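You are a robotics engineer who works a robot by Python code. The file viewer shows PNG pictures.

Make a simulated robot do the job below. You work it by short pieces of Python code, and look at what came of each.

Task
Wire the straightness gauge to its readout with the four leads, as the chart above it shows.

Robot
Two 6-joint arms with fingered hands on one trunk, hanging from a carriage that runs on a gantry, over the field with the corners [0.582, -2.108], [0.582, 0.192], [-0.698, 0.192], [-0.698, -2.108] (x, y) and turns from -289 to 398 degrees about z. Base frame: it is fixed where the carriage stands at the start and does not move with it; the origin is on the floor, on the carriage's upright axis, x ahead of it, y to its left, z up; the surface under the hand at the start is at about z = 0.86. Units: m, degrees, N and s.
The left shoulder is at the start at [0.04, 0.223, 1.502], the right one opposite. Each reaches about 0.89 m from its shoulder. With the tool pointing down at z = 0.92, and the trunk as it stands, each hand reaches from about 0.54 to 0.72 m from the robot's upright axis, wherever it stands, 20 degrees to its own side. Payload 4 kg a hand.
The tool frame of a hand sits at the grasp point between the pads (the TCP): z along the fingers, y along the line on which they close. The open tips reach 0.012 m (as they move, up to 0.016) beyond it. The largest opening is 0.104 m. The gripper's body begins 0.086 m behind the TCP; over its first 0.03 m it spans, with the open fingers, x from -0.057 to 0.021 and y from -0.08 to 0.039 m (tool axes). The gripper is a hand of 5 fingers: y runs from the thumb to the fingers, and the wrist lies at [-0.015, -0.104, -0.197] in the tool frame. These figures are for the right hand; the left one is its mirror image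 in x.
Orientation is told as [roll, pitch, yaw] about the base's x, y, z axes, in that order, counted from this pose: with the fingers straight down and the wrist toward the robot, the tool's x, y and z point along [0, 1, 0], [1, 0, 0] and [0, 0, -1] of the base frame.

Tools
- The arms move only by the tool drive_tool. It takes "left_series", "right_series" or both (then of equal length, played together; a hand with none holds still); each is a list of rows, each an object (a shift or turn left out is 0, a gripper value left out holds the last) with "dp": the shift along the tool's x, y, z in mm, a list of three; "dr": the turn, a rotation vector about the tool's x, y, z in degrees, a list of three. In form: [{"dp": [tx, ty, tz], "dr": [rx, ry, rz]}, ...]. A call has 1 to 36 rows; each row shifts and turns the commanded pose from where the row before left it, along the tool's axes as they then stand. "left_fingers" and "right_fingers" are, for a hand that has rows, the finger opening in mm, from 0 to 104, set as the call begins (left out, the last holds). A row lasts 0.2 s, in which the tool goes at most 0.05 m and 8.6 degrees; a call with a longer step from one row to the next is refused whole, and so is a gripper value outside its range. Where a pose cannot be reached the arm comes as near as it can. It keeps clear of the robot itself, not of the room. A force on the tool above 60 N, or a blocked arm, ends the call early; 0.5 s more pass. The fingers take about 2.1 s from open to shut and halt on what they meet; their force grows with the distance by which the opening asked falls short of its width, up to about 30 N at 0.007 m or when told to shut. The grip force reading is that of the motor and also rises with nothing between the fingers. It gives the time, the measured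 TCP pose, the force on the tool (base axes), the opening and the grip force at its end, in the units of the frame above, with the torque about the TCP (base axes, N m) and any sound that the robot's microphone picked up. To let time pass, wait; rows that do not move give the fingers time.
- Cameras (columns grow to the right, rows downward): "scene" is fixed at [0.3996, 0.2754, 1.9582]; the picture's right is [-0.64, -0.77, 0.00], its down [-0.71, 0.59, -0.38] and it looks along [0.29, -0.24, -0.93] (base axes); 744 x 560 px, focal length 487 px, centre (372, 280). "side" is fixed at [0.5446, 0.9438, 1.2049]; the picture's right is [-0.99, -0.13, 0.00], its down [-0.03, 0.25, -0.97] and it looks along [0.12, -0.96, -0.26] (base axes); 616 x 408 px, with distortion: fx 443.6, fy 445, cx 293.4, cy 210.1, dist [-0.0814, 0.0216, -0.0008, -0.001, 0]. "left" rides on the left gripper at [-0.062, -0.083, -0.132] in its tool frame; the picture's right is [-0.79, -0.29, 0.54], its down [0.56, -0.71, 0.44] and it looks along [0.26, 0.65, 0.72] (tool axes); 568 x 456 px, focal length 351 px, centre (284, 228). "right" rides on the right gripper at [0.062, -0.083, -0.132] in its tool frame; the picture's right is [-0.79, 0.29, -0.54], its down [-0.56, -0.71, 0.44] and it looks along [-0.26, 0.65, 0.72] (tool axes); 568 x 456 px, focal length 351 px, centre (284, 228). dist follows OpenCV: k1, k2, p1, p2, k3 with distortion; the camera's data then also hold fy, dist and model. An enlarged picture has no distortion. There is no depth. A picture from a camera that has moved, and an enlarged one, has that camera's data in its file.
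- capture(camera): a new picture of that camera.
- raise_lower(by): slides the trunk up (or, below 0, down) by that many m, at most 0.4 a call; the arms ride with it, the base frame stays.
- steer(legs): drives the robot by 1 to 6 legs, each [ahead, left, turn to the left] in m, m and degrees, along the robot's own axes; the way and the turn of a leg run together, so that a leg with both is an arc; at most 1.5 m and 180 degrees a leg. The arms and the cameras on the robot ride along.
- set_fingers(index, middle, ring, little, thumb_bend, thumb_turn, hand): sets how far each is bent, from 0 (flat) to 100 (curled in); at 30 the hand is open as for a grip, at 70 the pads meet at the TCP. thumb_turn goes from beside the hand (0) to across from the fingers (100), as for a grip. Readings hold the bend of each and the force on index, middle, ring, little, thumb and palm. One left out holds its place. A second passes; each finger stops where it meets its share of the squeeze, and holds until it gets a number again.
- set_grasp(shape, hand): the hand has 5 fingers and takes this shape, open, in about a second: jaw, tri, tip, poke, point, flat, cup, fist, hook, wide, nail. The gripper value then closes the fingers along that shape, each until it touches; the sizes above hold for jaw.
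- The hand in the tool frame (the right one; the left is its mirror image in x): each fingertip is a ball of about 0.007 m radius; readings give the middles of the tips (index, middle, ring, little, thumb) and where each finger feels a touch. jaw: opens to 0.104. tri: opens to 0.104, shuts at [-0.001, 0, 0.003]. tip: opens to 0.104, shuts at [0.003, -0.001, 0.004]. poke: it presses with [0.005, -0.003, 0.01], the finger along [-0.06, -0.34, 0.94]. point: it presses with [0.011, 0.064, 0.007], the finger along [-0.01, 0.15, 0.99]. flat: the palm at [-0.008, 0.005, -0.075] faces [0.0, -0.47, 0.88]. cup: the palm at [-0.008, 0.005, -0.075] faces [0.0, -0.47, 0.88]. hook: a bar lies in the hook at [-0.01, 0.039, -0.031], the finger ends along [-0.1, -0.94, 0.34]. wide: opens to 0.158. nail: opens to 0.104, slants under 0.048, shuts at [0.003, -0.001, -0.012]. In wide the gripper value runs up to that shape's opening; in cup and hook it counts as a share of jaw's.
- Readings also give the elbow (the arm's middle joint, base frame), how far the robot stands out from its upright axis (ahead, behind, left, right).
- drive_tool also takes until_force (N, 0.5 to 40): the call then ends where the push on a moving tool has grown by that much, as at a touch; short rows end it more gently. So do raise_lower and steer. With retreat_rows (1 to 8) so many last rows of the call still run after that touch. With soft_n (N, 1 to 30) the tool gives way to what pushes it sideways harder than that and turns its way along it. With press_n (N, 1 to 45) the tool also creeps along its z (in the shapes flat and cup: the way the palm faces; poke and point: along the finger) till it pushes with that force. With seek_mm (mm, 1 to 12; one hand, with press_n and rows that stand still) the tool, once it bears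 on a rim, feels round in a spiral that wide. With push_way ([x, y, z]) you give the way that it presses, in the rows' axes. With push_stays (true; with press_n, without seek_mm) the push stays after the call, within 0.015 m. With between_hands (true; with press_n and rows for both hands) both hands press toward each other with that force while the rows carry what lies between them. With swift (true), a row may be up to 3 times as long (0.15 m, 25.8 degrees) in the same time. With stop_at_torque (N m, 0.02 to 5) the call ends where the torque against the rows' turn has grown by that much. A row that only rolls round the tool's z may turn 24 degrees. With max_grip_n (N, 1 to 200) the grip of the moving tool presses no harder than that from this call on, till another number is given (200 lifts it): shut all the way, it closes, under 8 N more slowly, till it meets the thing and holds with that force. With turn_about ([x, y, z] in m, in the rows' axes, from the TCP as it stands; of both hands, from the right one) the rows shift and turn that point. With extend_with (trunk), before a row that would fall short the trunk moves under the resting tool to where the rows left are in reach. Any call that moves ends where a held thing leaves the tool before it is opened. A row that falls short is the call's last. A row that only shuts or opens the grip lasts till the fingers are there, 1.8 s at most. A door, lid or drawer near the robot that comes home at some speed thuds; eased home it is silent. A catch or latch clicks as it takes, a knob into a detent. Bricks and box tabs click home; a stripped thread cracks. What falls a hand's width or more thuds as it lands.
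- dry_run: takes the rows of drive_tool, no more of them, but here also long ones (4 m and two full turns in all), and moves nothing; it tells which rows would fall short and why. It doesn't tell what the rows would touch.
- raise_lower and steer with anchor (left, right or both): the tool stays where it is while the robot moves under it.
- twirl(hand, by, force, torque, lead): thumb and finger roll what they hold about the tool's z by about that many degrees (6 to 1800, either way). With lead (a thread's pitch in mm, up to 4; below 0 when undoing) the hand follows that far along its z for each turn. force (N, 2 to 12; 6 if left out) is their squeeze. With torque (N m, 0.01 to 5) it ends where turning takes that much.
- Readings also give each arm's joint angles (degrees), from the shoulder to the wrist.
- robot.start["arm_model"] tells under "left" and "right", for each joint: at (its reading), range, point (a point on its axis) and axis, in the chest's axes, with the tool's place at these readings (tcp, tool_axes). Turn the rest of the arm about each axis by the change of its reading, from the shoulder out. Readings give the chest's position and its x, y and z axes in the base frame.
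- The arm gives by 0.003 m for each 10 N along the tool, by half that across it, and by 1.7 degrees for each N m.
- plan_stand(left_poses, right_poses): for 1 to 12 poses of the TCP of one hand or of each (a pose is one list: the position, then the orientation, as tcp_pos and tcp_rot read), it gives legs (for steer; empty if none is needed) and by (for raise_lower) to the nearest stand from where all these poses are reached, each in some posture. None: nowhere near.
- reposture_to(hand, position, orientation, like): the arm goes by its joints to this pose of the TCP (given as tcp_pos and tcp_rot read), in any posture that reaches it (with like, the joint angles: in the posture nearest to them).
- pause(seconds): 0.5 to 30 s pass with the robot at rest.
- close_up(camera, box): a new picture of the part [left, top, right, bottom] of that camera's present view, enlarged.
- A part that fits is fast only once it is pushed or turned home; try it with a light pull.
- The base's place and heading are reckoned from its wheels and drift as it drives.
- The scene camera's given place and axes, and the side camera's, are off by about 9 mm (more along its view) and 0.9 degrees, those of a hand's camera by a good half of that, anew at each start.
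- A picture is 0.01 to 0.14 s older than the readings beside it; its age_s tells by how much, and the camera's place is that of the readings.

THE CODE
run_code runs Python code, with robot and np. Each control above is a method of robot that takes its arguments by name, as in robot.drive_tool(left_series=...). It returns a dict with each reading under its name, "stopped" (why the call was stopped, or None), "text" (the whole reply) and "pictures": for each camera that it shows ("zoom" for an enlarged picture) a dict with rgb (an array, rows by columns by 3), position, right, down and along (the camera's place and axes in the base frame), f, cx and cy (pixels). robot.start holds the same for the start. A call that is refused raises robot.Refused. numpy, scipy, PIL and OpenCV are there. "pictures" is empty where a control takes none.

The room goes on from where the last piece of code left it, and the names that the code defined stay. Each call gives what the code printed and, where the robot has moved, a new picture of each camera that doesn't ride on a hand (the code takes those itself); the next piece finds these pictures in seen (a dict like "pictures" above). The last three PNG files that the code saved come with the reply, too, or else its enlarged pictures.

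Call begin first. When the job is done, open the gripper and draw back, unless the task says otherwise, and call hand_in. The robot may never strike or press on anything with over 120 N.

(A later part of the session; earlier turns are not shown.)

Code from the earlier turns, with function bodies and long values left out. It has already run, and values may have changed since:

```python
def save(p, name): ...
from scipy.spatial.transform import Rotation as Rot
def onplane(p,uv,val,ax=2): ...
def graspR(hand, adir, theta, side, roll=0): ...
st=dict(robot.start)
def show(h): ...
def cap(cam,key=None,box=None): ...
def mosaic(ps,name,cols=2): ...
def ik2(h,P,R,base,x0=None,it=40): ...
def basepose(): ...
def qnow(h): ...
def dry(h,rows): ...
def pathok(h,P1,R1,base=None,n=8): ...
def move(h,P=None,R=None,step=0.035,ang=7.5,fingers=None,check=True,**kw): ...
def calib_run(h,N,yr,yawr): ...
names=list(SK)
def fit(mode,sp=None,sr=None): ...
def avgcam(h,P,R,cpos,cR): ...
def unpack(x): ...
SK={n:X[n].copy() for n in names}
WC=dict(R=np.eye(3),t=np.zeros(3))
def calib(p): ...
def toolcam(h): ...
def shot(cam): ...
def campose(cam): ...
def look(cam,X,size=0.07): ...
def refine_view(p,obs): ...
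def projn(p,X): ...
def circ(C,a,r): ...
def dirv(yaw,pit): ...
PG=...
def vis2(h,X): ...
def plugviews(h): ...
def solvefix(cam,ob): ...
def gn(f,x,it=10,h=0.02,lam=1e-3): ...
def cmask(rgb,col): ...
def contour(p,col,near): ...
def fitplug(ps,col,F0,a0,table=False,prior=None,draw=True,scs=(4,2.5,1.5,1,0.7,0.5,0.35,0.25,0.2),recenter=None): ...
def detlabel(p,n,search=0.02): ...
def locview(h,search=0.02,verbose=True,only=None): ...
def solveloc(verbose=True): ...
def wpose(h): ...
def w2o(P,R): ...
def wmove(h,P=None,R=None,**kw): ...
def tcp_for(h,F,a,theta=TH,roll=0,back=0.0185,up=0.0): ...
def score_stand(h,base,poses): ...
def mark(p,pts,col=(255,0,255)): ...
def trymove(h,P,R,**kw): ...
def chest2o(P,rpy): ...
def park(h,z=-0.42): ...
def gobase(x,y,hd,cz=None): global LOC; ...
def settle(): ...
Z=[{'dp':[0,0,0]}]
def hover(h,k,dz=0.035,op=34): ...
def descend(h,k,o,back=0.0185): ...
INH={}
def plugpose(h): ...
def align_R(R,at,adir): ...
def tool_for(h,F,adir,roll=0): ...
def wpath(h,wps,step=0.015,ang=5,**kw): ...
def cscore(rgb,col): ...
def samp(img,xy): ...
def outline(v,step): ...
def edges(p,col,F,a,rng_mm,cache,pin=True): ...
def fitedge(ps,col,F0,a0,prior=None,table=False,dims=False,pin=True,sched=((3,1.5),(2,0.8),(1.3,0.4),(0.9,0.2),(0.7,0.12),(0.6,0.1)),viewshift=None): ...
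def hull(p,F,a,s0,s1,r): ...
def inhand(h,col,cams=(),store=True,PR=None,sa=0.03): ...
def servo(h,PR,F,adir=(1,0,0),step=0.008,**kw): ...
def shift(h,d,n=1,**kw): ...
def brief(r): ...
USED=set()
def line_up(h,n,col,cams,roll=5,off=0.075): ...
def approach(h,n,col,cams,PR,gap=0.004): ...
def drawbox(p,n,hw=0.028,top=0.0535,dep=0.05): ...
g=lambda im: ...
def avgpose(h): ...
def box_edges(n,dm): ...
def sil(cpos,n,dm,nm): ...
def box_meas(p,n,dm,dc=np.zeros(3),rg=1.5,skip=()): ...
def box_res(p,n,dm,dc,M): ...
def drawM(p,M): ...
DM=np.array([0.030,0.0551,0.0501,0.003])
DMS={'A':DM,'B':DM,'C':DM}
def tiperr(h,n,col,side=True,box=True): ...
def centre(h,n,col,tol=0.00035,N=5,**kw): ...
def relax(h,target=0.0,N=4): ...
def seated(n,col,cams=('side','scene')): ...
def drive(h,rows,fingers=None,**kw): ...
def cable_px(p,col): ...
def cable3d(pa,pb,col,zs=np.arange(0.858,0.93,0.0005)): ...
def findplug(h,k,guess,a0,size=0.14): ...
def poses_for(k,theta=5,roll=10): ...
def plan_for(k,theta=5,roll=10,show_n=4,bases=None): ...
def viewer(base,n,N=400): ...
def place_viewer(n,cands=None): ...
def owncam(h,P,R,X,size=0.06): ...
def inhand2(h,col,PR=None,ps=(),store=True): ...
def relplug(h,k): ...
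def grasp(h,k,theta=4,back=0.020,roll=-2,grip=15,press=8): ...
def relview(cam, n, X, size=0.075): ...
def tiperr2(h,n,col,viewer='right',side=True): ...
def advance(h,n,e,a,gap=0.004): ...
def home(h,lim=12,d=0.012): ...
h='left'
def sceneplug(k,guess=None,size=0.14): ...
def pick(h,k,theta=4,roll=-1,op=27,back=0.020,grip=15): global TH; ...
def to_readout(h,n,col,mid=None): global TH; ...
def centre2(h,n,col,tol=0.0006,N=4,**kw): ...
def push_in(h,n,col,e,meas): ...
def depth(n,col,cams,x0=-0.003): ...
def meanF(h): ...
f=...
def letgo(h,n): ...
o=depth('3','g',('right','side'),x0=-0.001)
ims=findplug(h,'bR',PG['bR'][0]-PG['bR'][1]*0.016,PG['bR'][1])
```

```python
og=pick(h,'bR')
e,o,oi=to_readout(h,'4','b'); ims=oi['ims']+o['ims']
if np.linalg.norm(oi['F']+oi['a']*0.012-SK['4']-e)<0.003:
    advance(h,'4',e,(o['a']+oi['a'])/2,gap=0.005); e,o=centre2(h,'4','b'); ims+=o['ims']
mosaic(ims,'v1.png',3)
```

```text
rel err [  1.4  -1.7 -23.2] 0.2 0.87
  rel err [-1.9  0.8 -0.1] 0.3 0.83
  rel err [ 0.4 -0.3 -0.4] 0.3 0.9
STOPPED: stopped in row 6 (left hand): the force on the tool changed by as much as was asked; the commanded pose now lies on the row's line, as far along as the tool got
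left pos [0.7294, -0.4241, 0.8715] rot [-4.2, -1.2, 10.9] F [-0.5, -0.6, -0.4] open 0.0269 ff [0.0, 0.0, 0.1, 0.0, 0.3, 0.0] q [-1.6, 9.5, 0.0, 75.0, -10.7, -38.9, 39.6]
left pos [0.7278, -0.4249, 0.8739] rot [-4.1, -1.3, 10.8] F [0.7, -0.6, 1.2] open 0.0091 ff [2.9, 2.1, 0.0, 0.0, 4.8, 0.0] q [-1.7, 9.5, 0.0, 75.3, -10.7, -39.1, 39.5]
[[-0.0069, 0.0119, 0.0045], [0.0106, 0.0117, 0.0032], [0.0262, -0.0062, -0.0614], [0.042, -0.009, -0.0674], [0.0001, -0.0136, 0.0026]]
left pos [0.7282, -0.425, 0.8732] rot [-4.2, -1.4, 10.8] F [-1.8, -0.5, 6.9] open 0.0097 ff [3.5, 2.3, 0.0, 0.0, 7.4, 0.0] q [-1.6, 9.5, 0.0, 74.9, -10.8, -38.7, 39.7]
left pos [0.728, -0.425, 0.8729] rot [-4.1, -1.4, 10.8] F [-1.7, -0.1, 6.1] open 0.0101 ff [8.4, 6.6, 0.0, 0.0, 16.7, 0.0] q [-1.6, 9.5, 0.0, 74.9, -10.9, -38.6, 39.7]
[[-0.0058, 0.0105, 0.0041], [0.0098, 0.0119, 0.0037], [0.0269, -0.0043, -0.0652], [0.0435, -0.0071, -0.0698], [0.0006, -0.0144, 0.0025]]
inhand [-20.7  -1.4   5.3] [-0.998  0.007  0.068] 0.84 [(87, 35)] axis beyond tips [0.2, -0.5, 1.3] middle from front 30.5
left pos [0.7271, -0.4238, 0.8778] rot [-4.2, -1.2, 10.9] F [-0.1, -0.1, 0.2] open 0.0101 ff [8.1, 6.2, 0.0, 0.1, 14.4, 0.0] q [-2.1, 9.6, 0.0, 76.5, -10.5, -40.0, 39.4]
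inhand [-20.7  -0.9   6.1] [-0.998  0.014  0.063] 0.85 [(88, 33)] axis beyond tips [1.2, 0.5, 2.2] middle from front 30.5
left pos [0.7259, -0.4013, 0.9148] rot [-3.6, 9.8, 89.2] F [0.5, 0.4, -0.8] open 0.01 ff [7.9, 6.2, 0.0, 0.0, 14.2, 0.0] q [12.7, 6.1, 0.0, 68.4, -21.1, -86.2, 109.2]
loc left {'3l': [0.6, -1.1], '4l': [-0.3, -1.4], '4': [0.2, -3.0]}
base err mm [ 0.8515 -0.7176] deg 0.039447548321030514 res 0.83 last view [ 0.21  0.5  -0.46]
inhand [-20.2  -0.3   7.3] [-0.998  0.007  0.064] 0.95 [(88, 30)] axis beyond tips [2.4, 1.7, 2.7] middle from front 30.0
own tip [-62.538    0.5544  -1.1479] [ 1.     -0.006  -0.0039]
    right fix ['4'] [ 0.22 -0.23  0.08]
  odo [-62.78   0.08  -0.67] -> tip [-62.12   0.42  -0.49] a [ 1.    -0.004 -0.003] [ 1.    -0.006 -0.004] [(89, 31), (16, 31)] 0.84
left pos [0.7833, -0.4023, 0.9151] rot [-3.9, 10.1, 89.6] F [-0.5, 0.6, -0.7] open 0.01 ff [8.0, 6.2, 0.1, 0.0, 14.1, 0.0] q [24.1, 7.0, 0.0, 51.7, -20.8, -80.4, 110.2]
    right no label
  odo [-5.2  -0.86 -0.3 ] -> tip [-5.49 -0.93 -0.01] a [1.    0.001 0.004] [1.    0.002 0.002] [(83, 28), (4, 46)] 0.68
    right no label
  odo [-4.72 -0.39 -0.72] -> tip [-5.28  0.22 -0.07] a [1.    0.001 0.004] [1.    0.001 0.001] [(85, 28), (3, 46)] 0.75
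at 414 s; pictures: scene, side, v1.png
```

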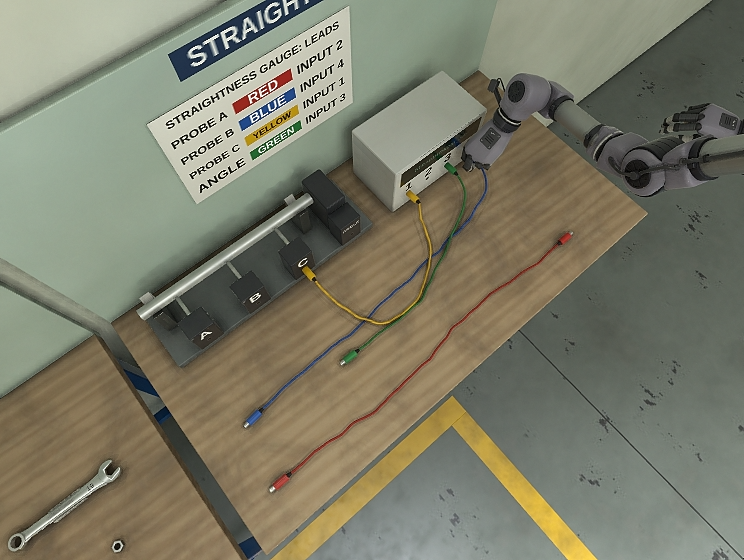

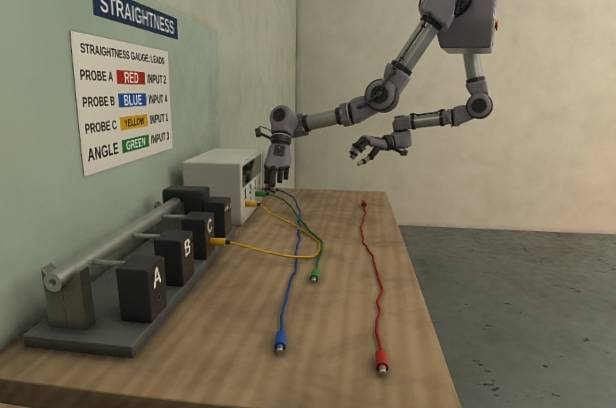

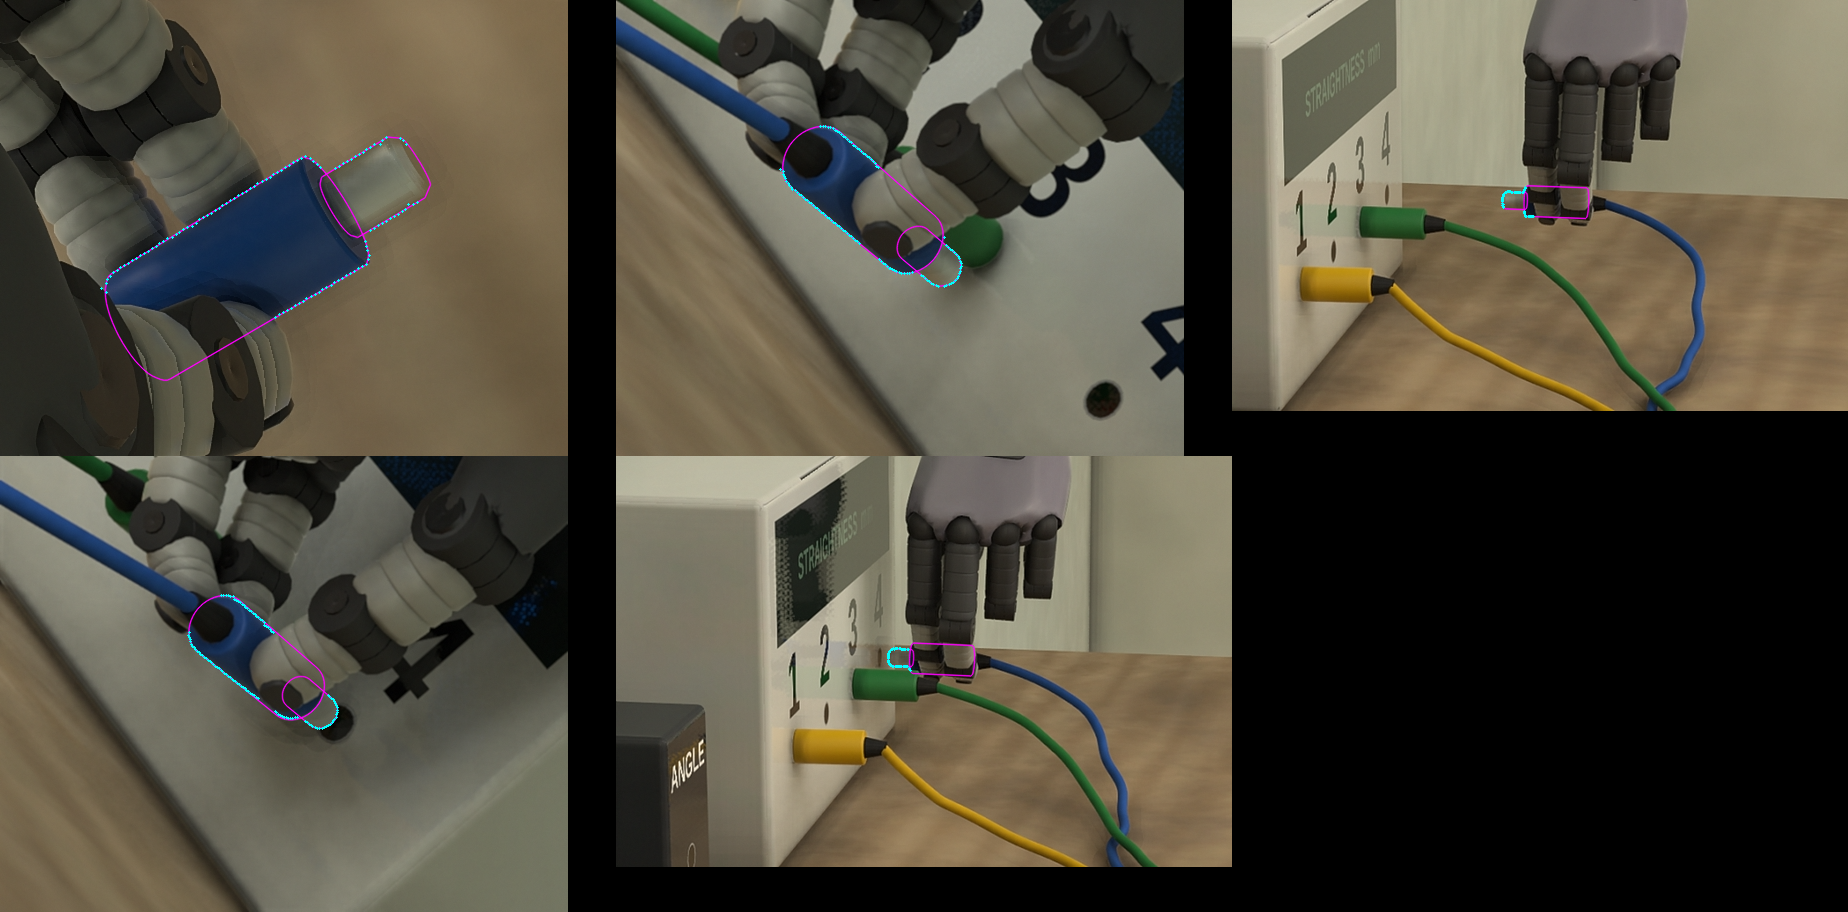

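```python
def relview(cam,n,X,size=0.075):
    ds=[]
    for m in sorted([k for k in names if abs(SK[k][1]-SK[n][1])<0.4],key=lambda k:abs(SK[k][1]-SK[n][1])):
        pl=look(cam,SK[m]+[0,0,0.02],0.085); d=detlabel(pl,m,0.012)
        if d is not None and d[2]>0.94:
            v=d[0]-pl['position']; v/=np.linalg.norm(v); e=d[0]-d[1]; ds.append((m,e-v*(e@v)))
            if m==n or len(ds)==2: break
    p=look(cam,X,size)
    if ds:
        c=np.mean([x[1] for x in ds],0); p['position']=p['position']+c; print('   ',cam,'fix',[x[0] for x in ds],(c*1000).round(2))
    else: print('   ',cam,'no label')
    return p
def home2(h,ref,fmax=21,grip=24,N=9):
    drive(h,Z,fingers=0,max_grip_n=grip); snap=False
    for i in range(N):
        f=WC['R']@np.array(st[h+'_ft_force']); P=avgpose(h)[0]; d=ref-P
        dx=0.003 if f[0]>-fmax+4 else 0.0
        dz=float(np.clip(0.25*dx+0.5*d[2]+f[2]*0.0001,-0.0012,0.002)); dy=float(np.clip(0.3*d[1]+f[1]*0.0002,-0.001,0.001))
        r=shift(h,[dx,dy,dz],3,until_force=10); snap='snap' in r['text']
        print('  ',i,st[h+'_ft_force'],st[h+'_wrist_torque'],((avgpose(h)[0]-ref)*1000).round(1),st[h+'_finger forces'][4])
        if snap or avgpose(h)[0][0]>SK['1'][0]-0.0165: break
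    return snap
def push_in(h,n,col,e,meas):
    ref=avgpose(h)[0]-e*[0,1,1]
    r=shift(h,[-e[0]+0.0045,-e[1]*0.7,-e[2]*0.7+0.0004],11,until_force=3); show(h)
    e,_=meas()
    if e[0]<0.0015 or np.linalg.norm(e[1:])>0.0014: print('not entered',e); return False
    r=shift(h,[0.006,0,0.001],6,until_force=6); show(h)
    e,_=meas()
    if e[0]<0.0045: print('stuck',e); return False
    return home2(h,ref)
e,o=centre2(h,'4','b',tol=0.0007)
ok=push_in(h,'4','b',e,lambda:tiperr2(h,'4','b')); print(ok)
o=depth('4','b',('right','side'),x0=-0.001); mosaic(o['ims'],'v1.png')
```

```text
right fix ['1'] [ 0.29 -0.21  0.25]
  odo [-4.72 -0.39 -0.72] -> tip [-5.17 -0.12  0.19] a [1.    0.001 0.004] [1.    0.001 0.001] [(84, 28), (3, 45)] 0.71
left pos [0.7929, -0.4002, 0.9147] rot [-3.8, 10.1, 89.6] F [-2.3, -0.6, -0.1] open 0.0098 ff [7.4, 5.6, 0.0, 0.1, 13.8, 0.0] q [26.2, 7.3, 0.0, 48.4, -20.7, -79.1, 110.2]
    right fix ['1'] [-0.1   0.09  0.15]
  odo [ 3.78  1.01 -0.99] -> tip [2.91 1.07 0.21] a [1.    0.003 0.006] [1. 0. 0.] [(90, 28), (3, 40)] 0.63
left pos [0.7963, -0.4002, 0.9146] rot [-3.8, 9.7, 89.5] F [-7.0, -0.1, -0.1] open 0.0098 ff [7.7, 6.1, 0.0, 0.0, 14.0, 0.0] q [27.3, 7.3, 0.0, 46.5, -21.3, -78.5, 110.5]
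    right fix ['1'] [-0.63  0.45 -0.43]
  odo [ 6.55  1.1  -0.9 ] -> tip [ 6.7   1.34 -0.03] a [ 1.    -0.001 -0.001] [ 1.    -0.    -0.002] [(91, 13), (3, 32)] 0.59
   0 [-9.4, 0.4, 0.8] [0.04, 0.01, 0.0] [13.3  1.8 -0.1] 23.2
   1 [-11.9, 1.1, 1.0] [-0.02, 0.01, 0.02] [14.8  1.7 -0.2] 23.4
!! heard: snap
   2 [-10.5, 0.9, -0.7] [0.01, 0.07, -0.09] [17.7  0.5  0.4] 22.1
True
    right fix ['2', '1'] [ 0.56 -0.53 -1.16]
  depth 4 [0.39 0.04 0.7 ] [ 1.     0.005 -0.01 ] [(91, 0), (5, 0)] 0.5
  depth 4 [0.37 0.02 0.7 ] [ 1.     0.005 -0.01 ] [(90, 0), (5, 0)] 0.51
  depth 4 [0.38 0.03 0.7 ] [ 1.     0.005 -0.01 ] [(91, 0), (5, 0)] 0.5
at 421 s; pictures: scene, side, v1.png
```

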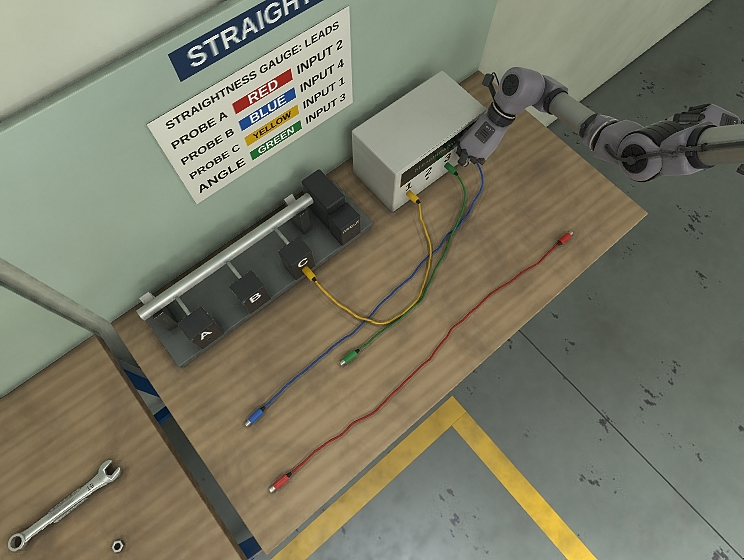

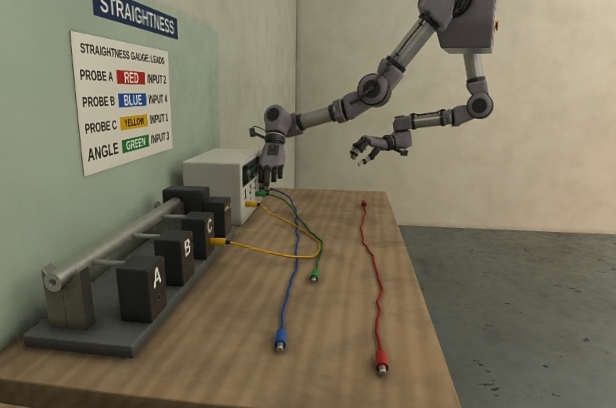

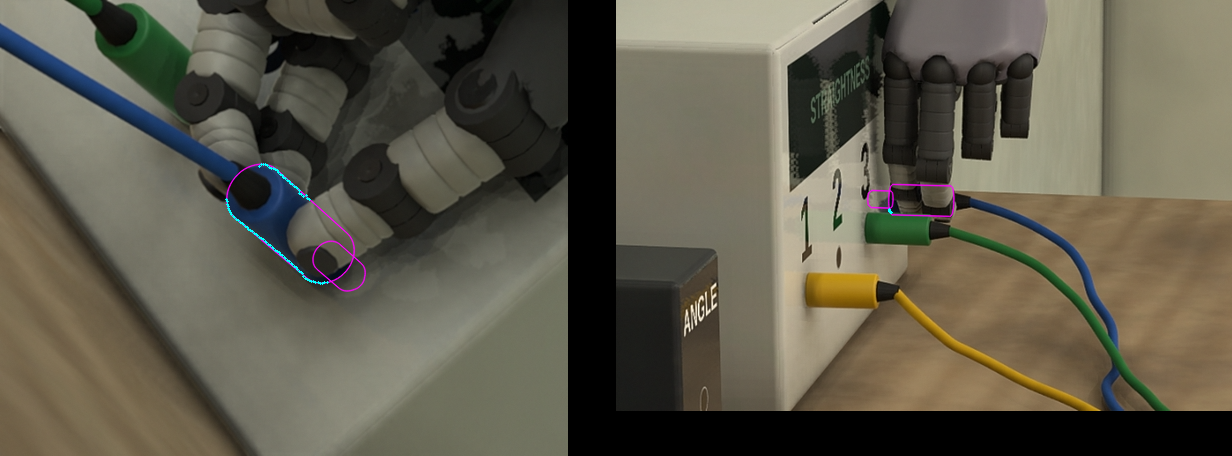

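```python
def pulltest(h):
    for i in range(8):
        f,_=meanF(h)
        if f[0]>2.3: break
        shift(h,[float(np.clip((f[0]-3.5)*0.0004,-0.003,0)),float(np.clip(f[1]*0.0002,-0.001,0.001)),float(np.clip(f[2]*0.0003+(f[0]-3.5)*0.00005,-0.001,0.001))],2)
    print('pull',f,st[h+'_tcp_pos'])
pulltest(h); letgo(h,'4')
o=depth('4','b',('right','side'),x0=-0.001); ims=o['ims']
wmove(h,[0.68,-0.36,1.04],graspR(h,[0.5,-0.85,0],1,1,5))
park('left'); park('right')
og=sceneplug('gL',([0.605,0.17,0.868],[0,1,0])); ob=sceneplug('bL',([0.625,0.41,0.868],[0,1,0])); orr=sceneplug('rL')
PG['gL']=(og['F'],og['a']); PG['bL']=(ob['F'],ob['a'])
for k in('gL','bL'): plan_for(k,2,6,show_n=5)
mosaic(ims+og['ims']+ob['ims'],'v1.png'); save(look('scene',[0.66,-0.05,0.87],0.6),'v2.png')
```

```text
pull [ 3.2398  0.3916 -1.85  ] [0.8002, -0.4025, 0.9148]
left pos [0.8006, -0.4018, 0.9141] rot [-3.9, 9.7, 89.4] F [0.4, 0.0, -0.8] open 0.028 ff [0.0, 0.0, 0.0, 0.0, 0.0, 0.0] q [28.2, 7.2, 0.0, 45.0, -21.5, -77.7, 110.8]
    right fix ['4'] [ 0.4  -0.52 -0.86]
  depth 4 [ 0.38  0.31 -0.05] [ 1.    -0.001  0.02 ] [(123, 0), (82, 0)] 0.48
  depth 4 [ 0.36  0.29 -0.05] [1.    0.001 0.02 ] [(123, 0), (82, 0)] 0.47
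  depth 4 [ 0.39  0.29 -0.07] [1.    0.002 0.019] [(122, 0), (82, 0)] 0.44
scene gL [0.6024 0.1724 0.868 ] [0.0141 0.9999 0.    ] 0.88 [(111, 49)]
scene bL [0.6308 0.4076 0.868 ] [-0.1029  0.9947 -0.    ] 0.85 [(128, 51)]
scene rL [0.4915 0.4443 0.868 ] [0.0009 1.     0.    ] 0.83 [(131, 50)]
gL 6 (25.9, (0.05, 0.18, 1.5, 60), [[-30.0, 22.0, 89.0, -25.0, -47.0, 91.0], [3.0, 45.0, 42.0, 24.0, -75.0, 125.0]])
gL 6 (23.2, (0.1, 0.11, 1.54, 60), [[-21.0, 8.0, 80.0, -39.0, -46.0, 90.0], [3.0, 37.0, 49.0, 16.0, -79.0, 134.0]])
gL 6 (21.5, (0.05, 0.11, 1.5, 60), [[-20.0, 15.0, 86.0, -28.0, -51.0, 84.0], [12.0, 40.0, 41.0, 16.0, -79.0, 127.0]])
gL 6 (21.3, (0.1, 0.18, 1.54, 60), [[-30.0, 14.0, 83.0, -37.0, -41.0, 96.0], [-6.0, 42.0, 51.0, 23.0, -74.0, 133.0]])
gL 6 (20.1, (0.05, 0.11, 1.46, 60), [[-23.0, 17.0, 96.0, -24.0, -58.0, 81.0], [4.0, 45.0, 56.0, 23.0, -88.0, 131.0]])
bL 6 (13.4, (0.1, 0.11, 1.54, 80), [[-4.0, 12.0, 64.0, -32.0, -52.0, 95.0], [19.0, 35.0, 29.0, 16.0, -81.0, 144.0]])
bL 6 (12.7, (0.1, 0.18, 1.54, 70), [[-6.0, 8.0, 67.0, -36.0, -48.0, 88.0], [19.0, 30.0, 35.0, 9.0, -82.0, 140.0]])
bL 6 (10.7, (0.05, 0.18, 1.5, 80), [[-17.0, 23.0, 79.0, -20.0, -55.0, 94.0], [7.0, 44.0, 40.0, 28.0, -84.0, 141.0]])
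bL 6 (9.5, (0.05, 0.11, 1.46, 80), [[-7.0, 21.0, 81.0, -19.0, -64.0, 87.0], [16.0, 43.0, 41.0, 22.0, -92.0, 141.0]])
bL 6 (8.3, (0.15, 0.18, 1.54, 70), [[-9.0, 3.0, 71.0, -42.0, -50.0, 90.0], [6.0, 29.0, 57.0, 12.0, -92.0, 148.0]])
at 439 s; pictures: scene, side, v1.png, v2.png
```

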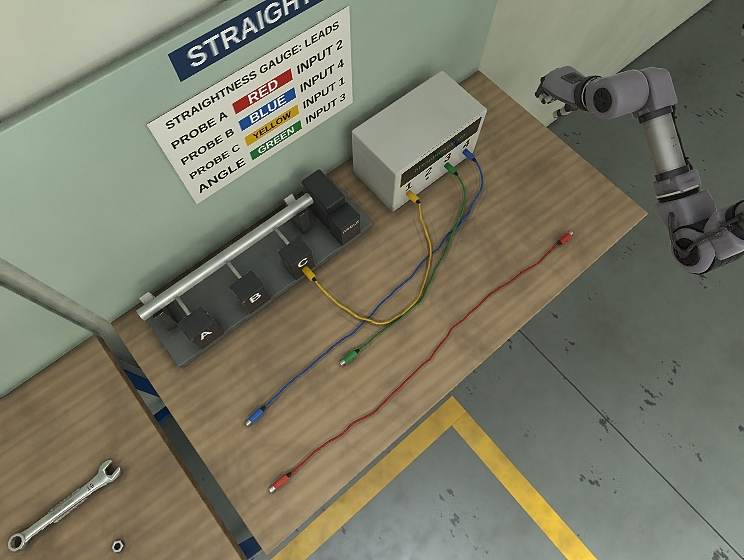

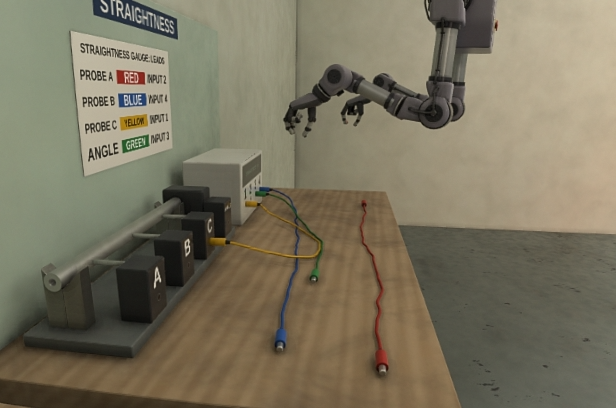

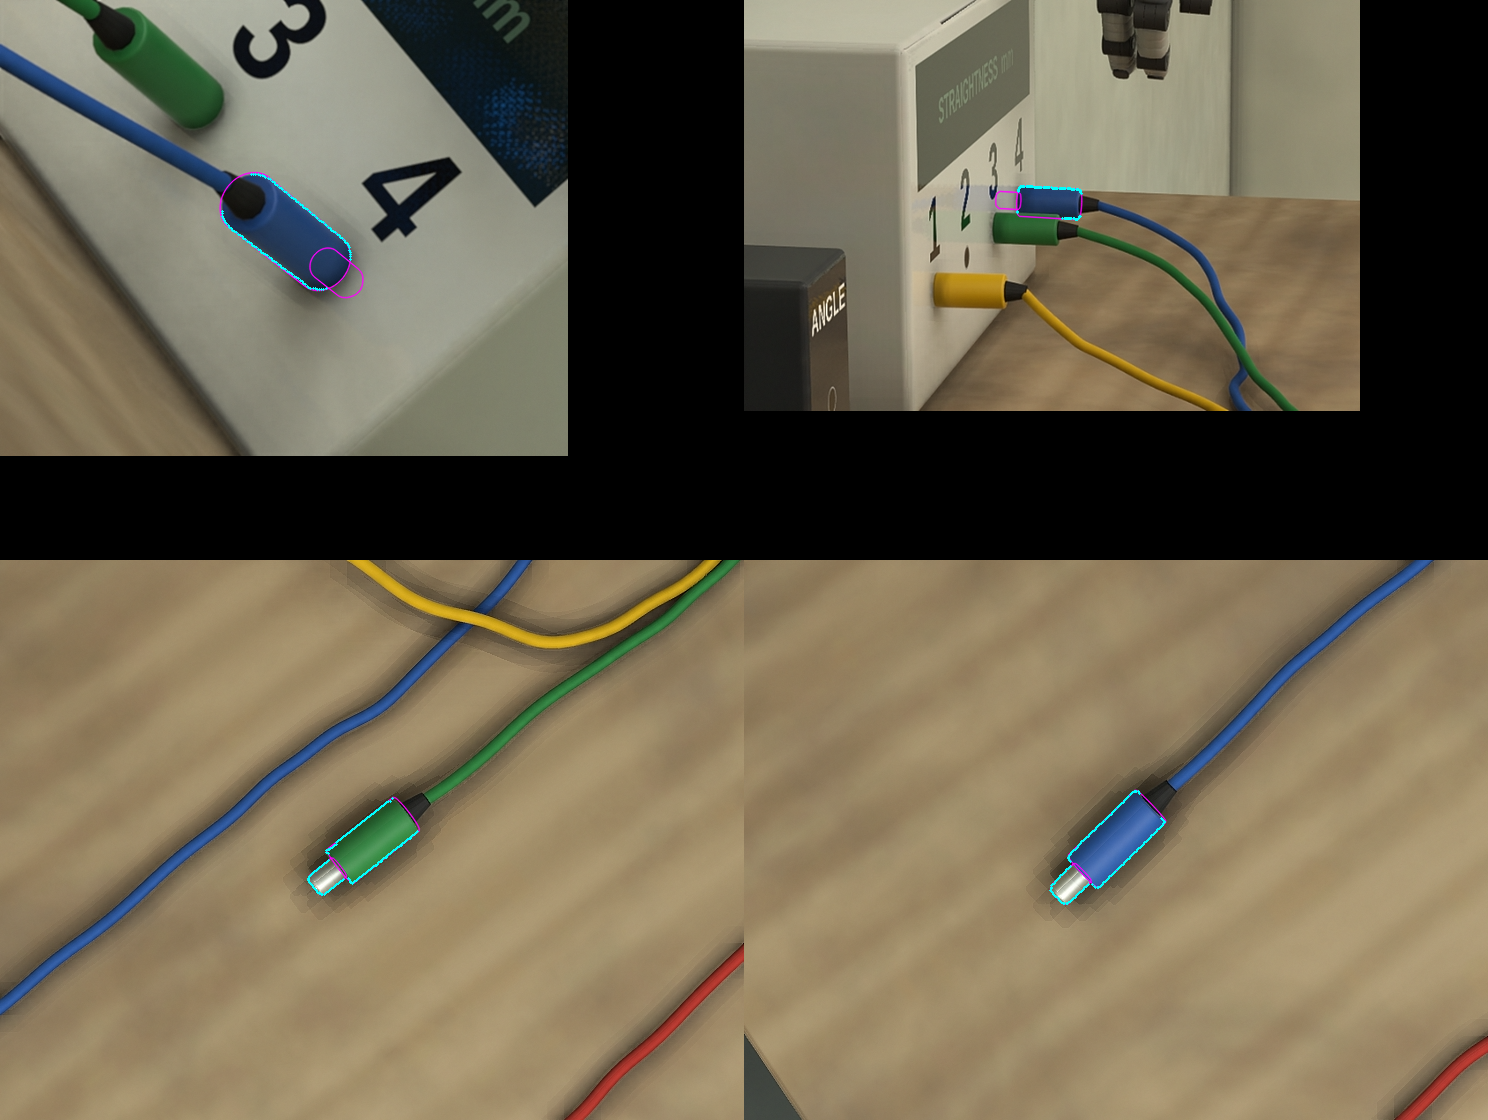

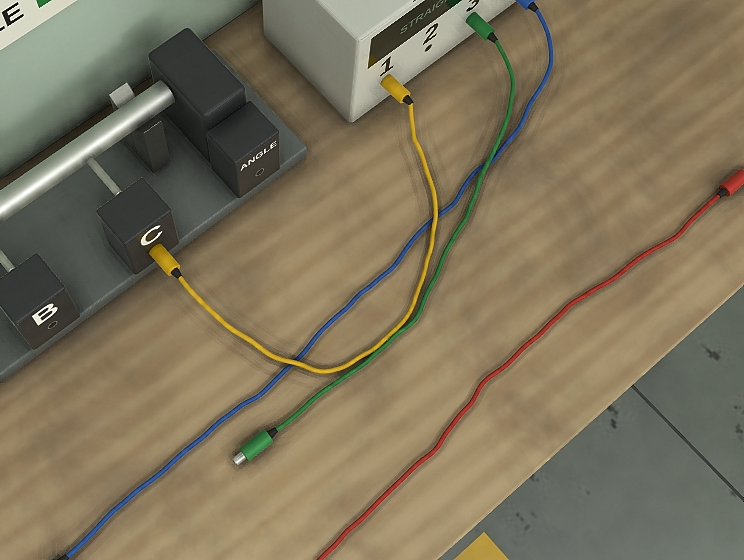

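```python
gobase(0.07,0.15,-18); gobase(0.07,0.15,60,1.51)
h='right'
for P,R in [([0.64,0.25,1.04],graspR(h,[0.4,0.9,0],2,1,5)),([0.68,0.05,1.02],graspR(h,[0.9,0.4,0],2,1,8)),([0.62,0.14,1.0],graspR(h,[0.3,0.9,0],2,1))]:
    if trymove(h,P,R):
        settle()
        if locview(h,search=0.025): solveloc()
ims=findplug(h,'gL',PG['gL'][0]-PG['gL'][1]*0.016,PG['gL'][1])
B=np.array([onplane(ims[0],uv,0.8625) for uv in cable_px(ims[0],'b')]); print(B[np.argsort(B[:,1])][::40])
mosaic(ims,'v1.png')
```

```text
clock: 443.1
base [0.0754, 0.1673, -17.7] [0.0755, 0.1683, 1.5011]
clock: 447.0
base [0.0715, 0.1558, 60.4] [0.0703, 0.1521, 1.5006]
loc right {'Al': [-0.5, 0.2], 'A': [-0.5, 0.1], 'Bl': [-0.5, 0.4], 'B': [-0.5, 0.3]}
base err mm [-0.0545  1.153 ] deg -0.050384167028635275 res 0.2 last view [-0.    0.01 -0.31]
dry run: right hand would fall short: row 6 (row 6: the arm can't take that pose from this posture; short by 0.006 m and 1.0 degrees; another posture of the arm reaches the last pose; with extend_with
loc right {'Bl': [0.8, 0.3], 'B': [1.0, 0.2], 'Cl': [0.6, 0.3]}
base err mm [0.2039 0.5975] deg -0.038103592277028656 res 0.37 last view [ 0.19 -0.33 -0.55]
found gL [0.6023 0.1735 0.868 ] [0.0161 0.9999 0.    ] 0.94 [(124, 48)]
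[[0.6487 0.0508 0.8625]
 [0.6467 0.0834 0.8625]
 [0.6433 0.1025 0.8625]
 [0.6415 0.1183 0.8625]
 [0.6448 0.1395 0.8625]
 [0.6454 0.152  0.8625]
 [0.6459 0.1626 0.8625]
 [0.6461 0.1745 0.8625]
 [0.645  0.186  0.8625]
 [0.6446 0.2016 0.8625]
 [0.6447 0.2125 0.8625]
 [0.6446 0.2211 0.8625]
 [0.6445 0.2279 0.8625]
 [0.6435 0.2355 0.8625]]
at 453 s; pictures: scene, side, v1.png
```

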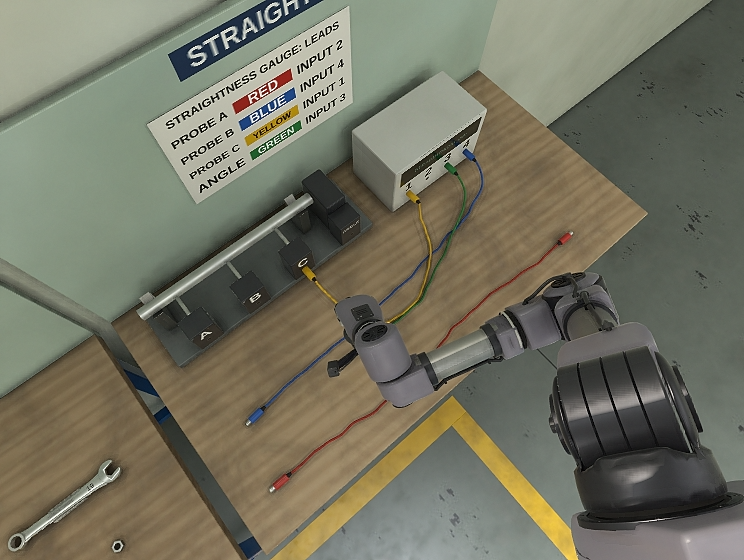

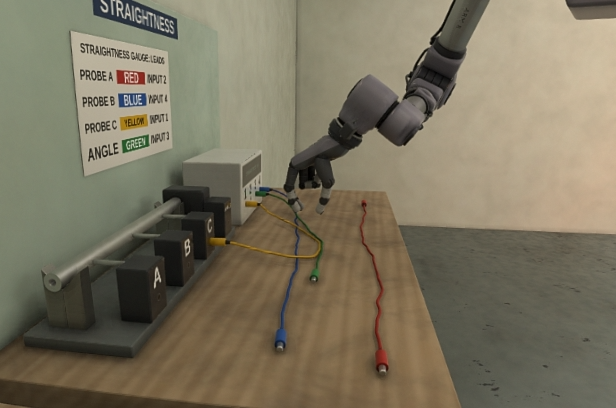

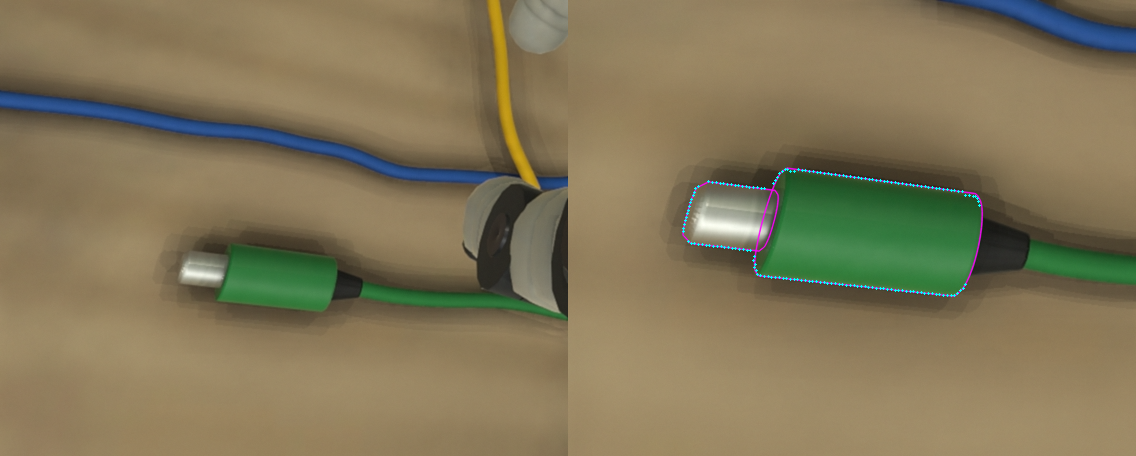

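```python
def checkpath(h,wps,x=None,base=None,n=4):
    x=qnow(h) if x is None else x; mm=99; prev=None
    for P,R in wps:
        Po,Ro=w2o(P,R); seq=[(Po,Ro)]
        if prev is not None:
            rv=Rot.from_matrix(prev[1].T@Ro).as_rotvec(); seq=[(prev[0]+(Po-prev[0])*s,prev[1]@Rot.from_rotvec(rv*s).as_matrix()) for s in np.linspace(0,1,n+1)[1:]]
        for p_,r_ in seq:
            x,mg,pp=ik2(h,p_,r_,base or basepose(),x); mm=min(mm,mg,x[1]+10)
        print('  ',np.round(P,3),x.round(0),round(mg,1)); prev=(Po,Ro)
    return mm
WG=[([0.60,0.172,0.905],[0.02,1,0],2),([0.60,0.07,0.918],[0.55,0.85,0],6),([0.68,-0.01,0.92],[0.9,0.35,0],8),(SK['G']-[0.075,0,0],[1,0,0],8)]
mm=checkpath(h,[tcp_for(h,F,a,2,r) for F,a,r in WG]+[tcp_for(h,SK['G'],[1,0,0],2,8)]); print(mm)
if mm>5:
    og=pick(h,'gL',theta=2,roll=-1.5,back=0.0195); mosaic(og['ims']+[look('side',og['F'],0.06)],'v1.png')
```

```text
[0.6   0.153 0.908] [-31.  21. 101. -18. -58.  83.] 35.3
   [0.59  0.054 0.921] [-41.  30. 107.  -7. -73. 116.] 24.9
   [ 0.663 -0.017  0.923] [-41.  49.  99.  23. -77. 146.] 25.4
   [ 0.728 -0.029  0.913] [-24.  48.  80.  33. -82. 149.] 23.5
   [ 0.803 -0.029  0.913] [ -4.  45.  55.  28. -79. 132.] 36.2
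23.44492070836725
  rel err [  0.7  -0.1 -24.9] 0.2 0.8
  rel err [ 0.3 -0.2 -0.2] 0.3 0.84
STOPPED: stopped in row 7 (right hand): the force on the tool changed by as much as was asked; the commanded pose now lies on the row's line, as far along as the tool got
right pos [0.6027, 0.1554, 0.8738] rot [1.9, -1.2, -0.9] F [-0.6, -0.1, 2.2] open 0.0266 ff [0.1, 0.0, 0.1, 0.0, 2.5, 0.1] q [-27.7, 16.9, 0.0, 90.6, -26.9, -49.9, 87.0]
right pos [0.6022, 0.1524, 0.8729] rot [2.0, -1.2, -0.9] F [0.3, -1.2, 0.0] open 0.0101 ff [2.3, 2.4, 0.1, 0.0, 4.5, 0.0] q [-27.8, 16.9, 0.0, 90.7, -27.1, -49.9, 87.2]
[[0.0053, 0.0117, 0.0044], [-0.0101, 0.0114, 0.0042], [-0.0257, -0.0077, -0.0589], [-0.0417, -0.0098, -0.0653], [-0.0003, -0.0173, 0.0029]]
right pos [0.6029, 0.1532, 0.8728] rot [2.0, -1.2, -0.9] F [-2.7, -1.3, 9.9] open 0.0104 ff [2.3, 2.1, 0.0, 0.0, 12.1, 0.1] q [-27.7, 17.0, 0.0, 90.5, -26.8, -49.8, 87.0]
right pos [0.6028, 0.1533, 0.8727] rot [2.0, -1.1, -0.9] F [-3.1, -0.8, 8.4] open 0.009 ff [7.4, 6.4, 0.1, 0.0, 21.0, 0.0] q [-27.7, 17.0, 0.0, 90.5, -26.7, -49.7, 87.0]
[[0.0056, 0.0094, 0.0036], [-0.0096, 0.0103, 0.0038], [-0.0279, -0.0061, -0.0639], [-0.0427, -0.0082, -0.0705], [0.0002, -0.0151, 0.0036]]
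inhand [19.2 -2.2  5.6] [1.    0.021 0.023] 0.79 [(85, 42)] axis beyond tips [1.7, 1.1, 1.5] middle from front 28.8
right pos [0.6037, 0.1531, 0.8765] rot [2.0, -1.4, -0.9] F [-0.4, 0.5, -1.3] open 0.0087 ff [7.7, 7.4, 0.0, 0.0, 15.2, 0.1] q [-28.1, 17.2, 0.0, 91.7, -26.6, -50.7, 86.8]
inhand [19.4 -2.   5.5] [0.999 0.028 0.02 ] 0.87 [(83, 41)] axis beyond tips [1.6, 1.1, 1.5] middle from front 29.0
at 466 s; pictures: scene, side, v1.png
```

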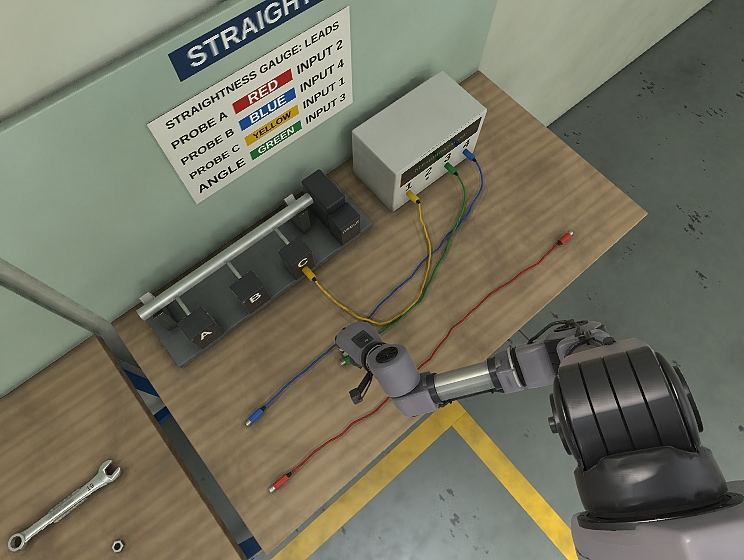

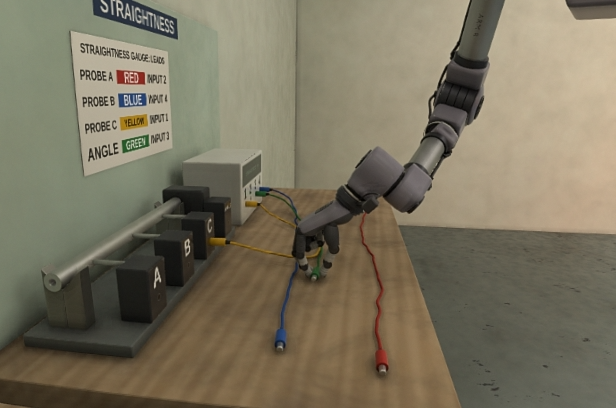

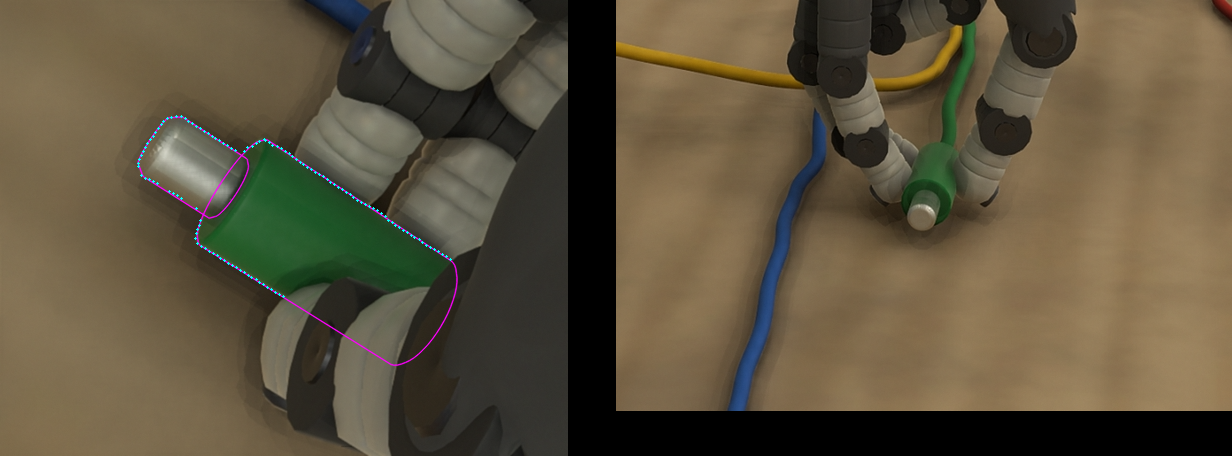

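```python
TH=1.5
wpath(h,[tool_for(h,[0.585,0.165,0.89],[0.05,1,0],0),tool_for(h,[0.58,0.08,0.915],[0.5,0.85,0],6)],step=0.012); show(h); s1=cap('scene'); s2=look('side',[0.65,-0.05,0.88],0.3)
wpath(h,[tool_for(h,F,a,r) for F,a,r in WG[2:]],step=0.012); settle(); show(h)
ob=locview(h,search=0.01); PR=solveloc() if ob else avgpose(h)
oi=inhand2(h,'g',PR); o=inhand(h,'g',['side'],PR=PR)
mosaic(o['ims']+[s2,cap(h)],'v1.png')
```

```text
right pos [0.5712, 0.0627, 0.9221] rot [1.1, 6.4, -29.0] F [-0.3, -0.3, -0.6] open 0.0087 ff [7.9, 7.4, 0.1, 0.0, 15.0, 0.0] q [-41.3, 27.1, 0.0, 108.9, -10.1, -72.9, 110.3]
right pos [0.7283, -0.0328, 0.9137] rot [1.6, 8.0, -88.3] F [-0.2, 0.0, -0.4] open 0.0087 ff [7.8, 7.2, 0.1, 0.0, 14.9, 0.0] q [-24.3, 48.5, 0.0, 79.4, 33.1, -81.5, 146.6]
loc right {'Gl': [0.2, 2.7], 'G': [0.1, 2.7]}
base err mm [-0.0324  1.1534] deg -0.05988457080540012 res 0.46 last view [-0.33  0.45 -0.62]
inhand [17.5 -2.1  5.3] [0.999 0.031 0.02 ] 0.74 [(74, 23)] axis beyond tips [1.5, 1.0, 1.4] middle from front 27.1
tool [19.396  -1.9603  5.3591] [0.9974 0.0524 0.0502] 0.7 [(74, 11), (76, 27)] [-0.0129 -0.01  ]
  world F [ 0.7473 -0.0295  0.9089] a [ 0.9993 -0.02   -0.0301] tip [ 0.7593 -0.0298  0.9086]
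at 473 s; pictures: scene, side, v1.png
```

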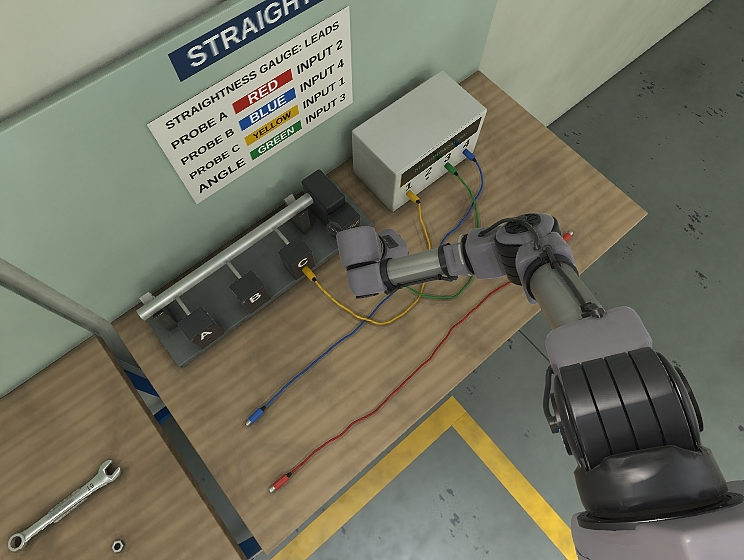

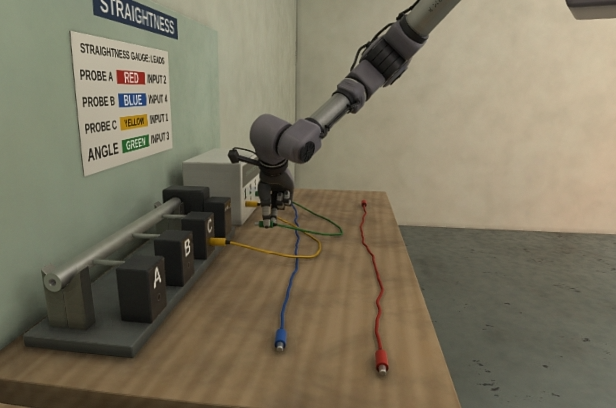

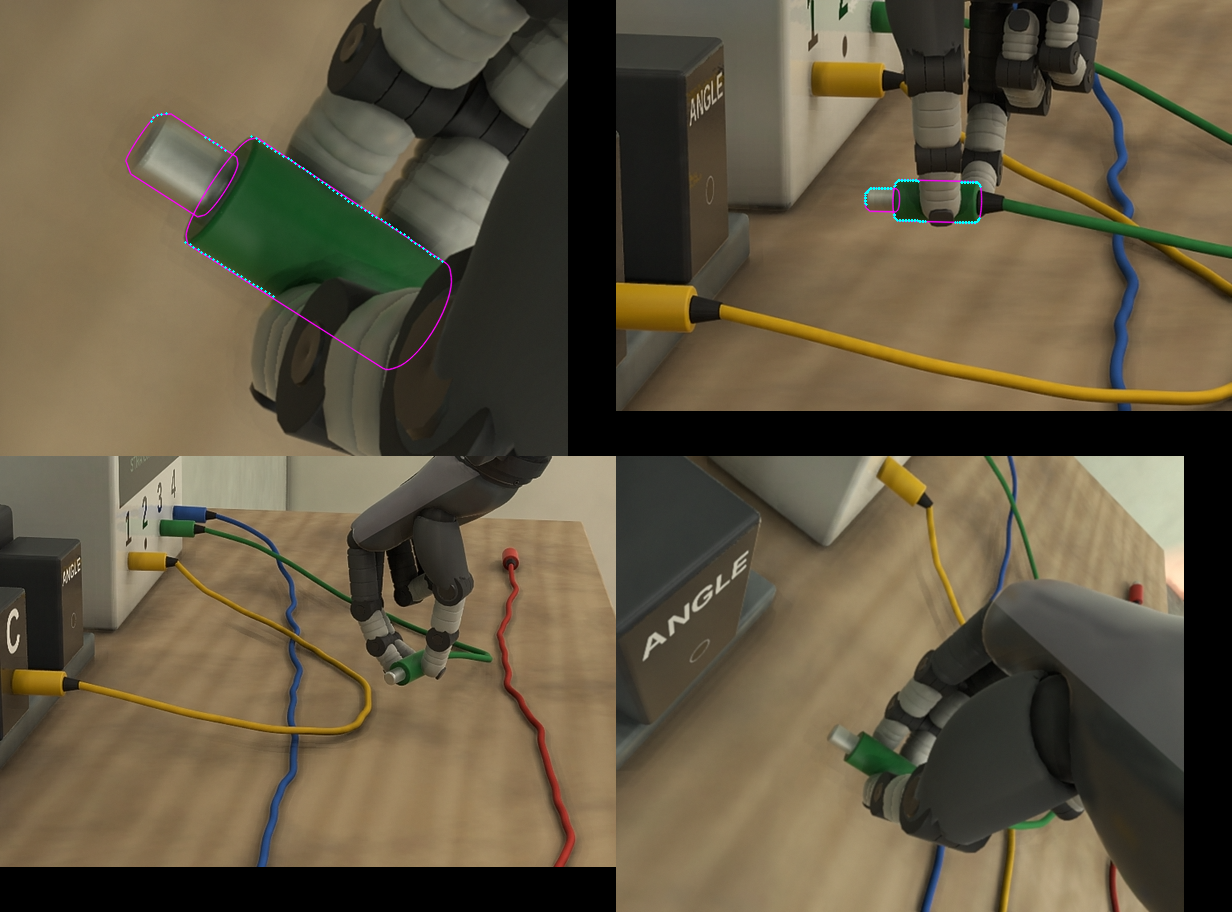

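```python
INH[h]=(INH[h][0],np.array([0.998,0.043,0.04])/np.linalg.norm([0.998,0.043,0.04]))
DMS['G']=DM
_bm=box_meas
def box_meas(p,n,dm,dc=np.zeros(3),rg=1.5,skip=()):
    return _bm(p,n,dm,dc,rg,skip=('vRN','tR','vRF') if n=='G' else skip)
def centre(h,n,col,tol=0.0006,N=4,**kw):
    for i in range(N):
        e,ims=tiperr(h,n,col,**kw)
        if np.linalg.norm(e[1:])<tol or i==N-1: break
        shift(h,[0.0005,-e[1]*0.9,-e[2]*0.9],1)
    return e,ims
servo(h,PR,SK['G']-[0.018,0,0],until_force=3); show(h)
e,ims=centre(h,'G','g'); mosaic(ims,'v1.png')
```

```text
right pos [0.7839, -0.0297, 0.9149] rot [2.6, 7.7, -87.5] F [0.1, 0.1, -0.8] open 0.0078 ff [7.8, 7.0, 0.1, 0.0, 14.9, 0.0] q [-11.7, 46.7, 0.0, 64.2, 29.2, -79.6, 136.0]
  odo [-7.1   1.3   1.18] dc [-0.91 -0.82 -0.35] -> tip [-8.    0.48  0.83] a [ 1.    -0.001 -0.002] res [-0.6  1.1 -0.3  0.9  0.2  0.2] ['vFN', 'tF', 'tFar']
  odo [-6.81  0.47  0.14] dc [-0.6  -0.19 -0.58] -> tip [-7.41  0.28 -0.43] a [ 1.    -0.001 -0.001] res [-1.  -0.2 -1.2 -0.9 -0.6  1. ] ['vFN', 'tF', 'tFar']
at 476 s; pictures: scene, side, v1.png
```

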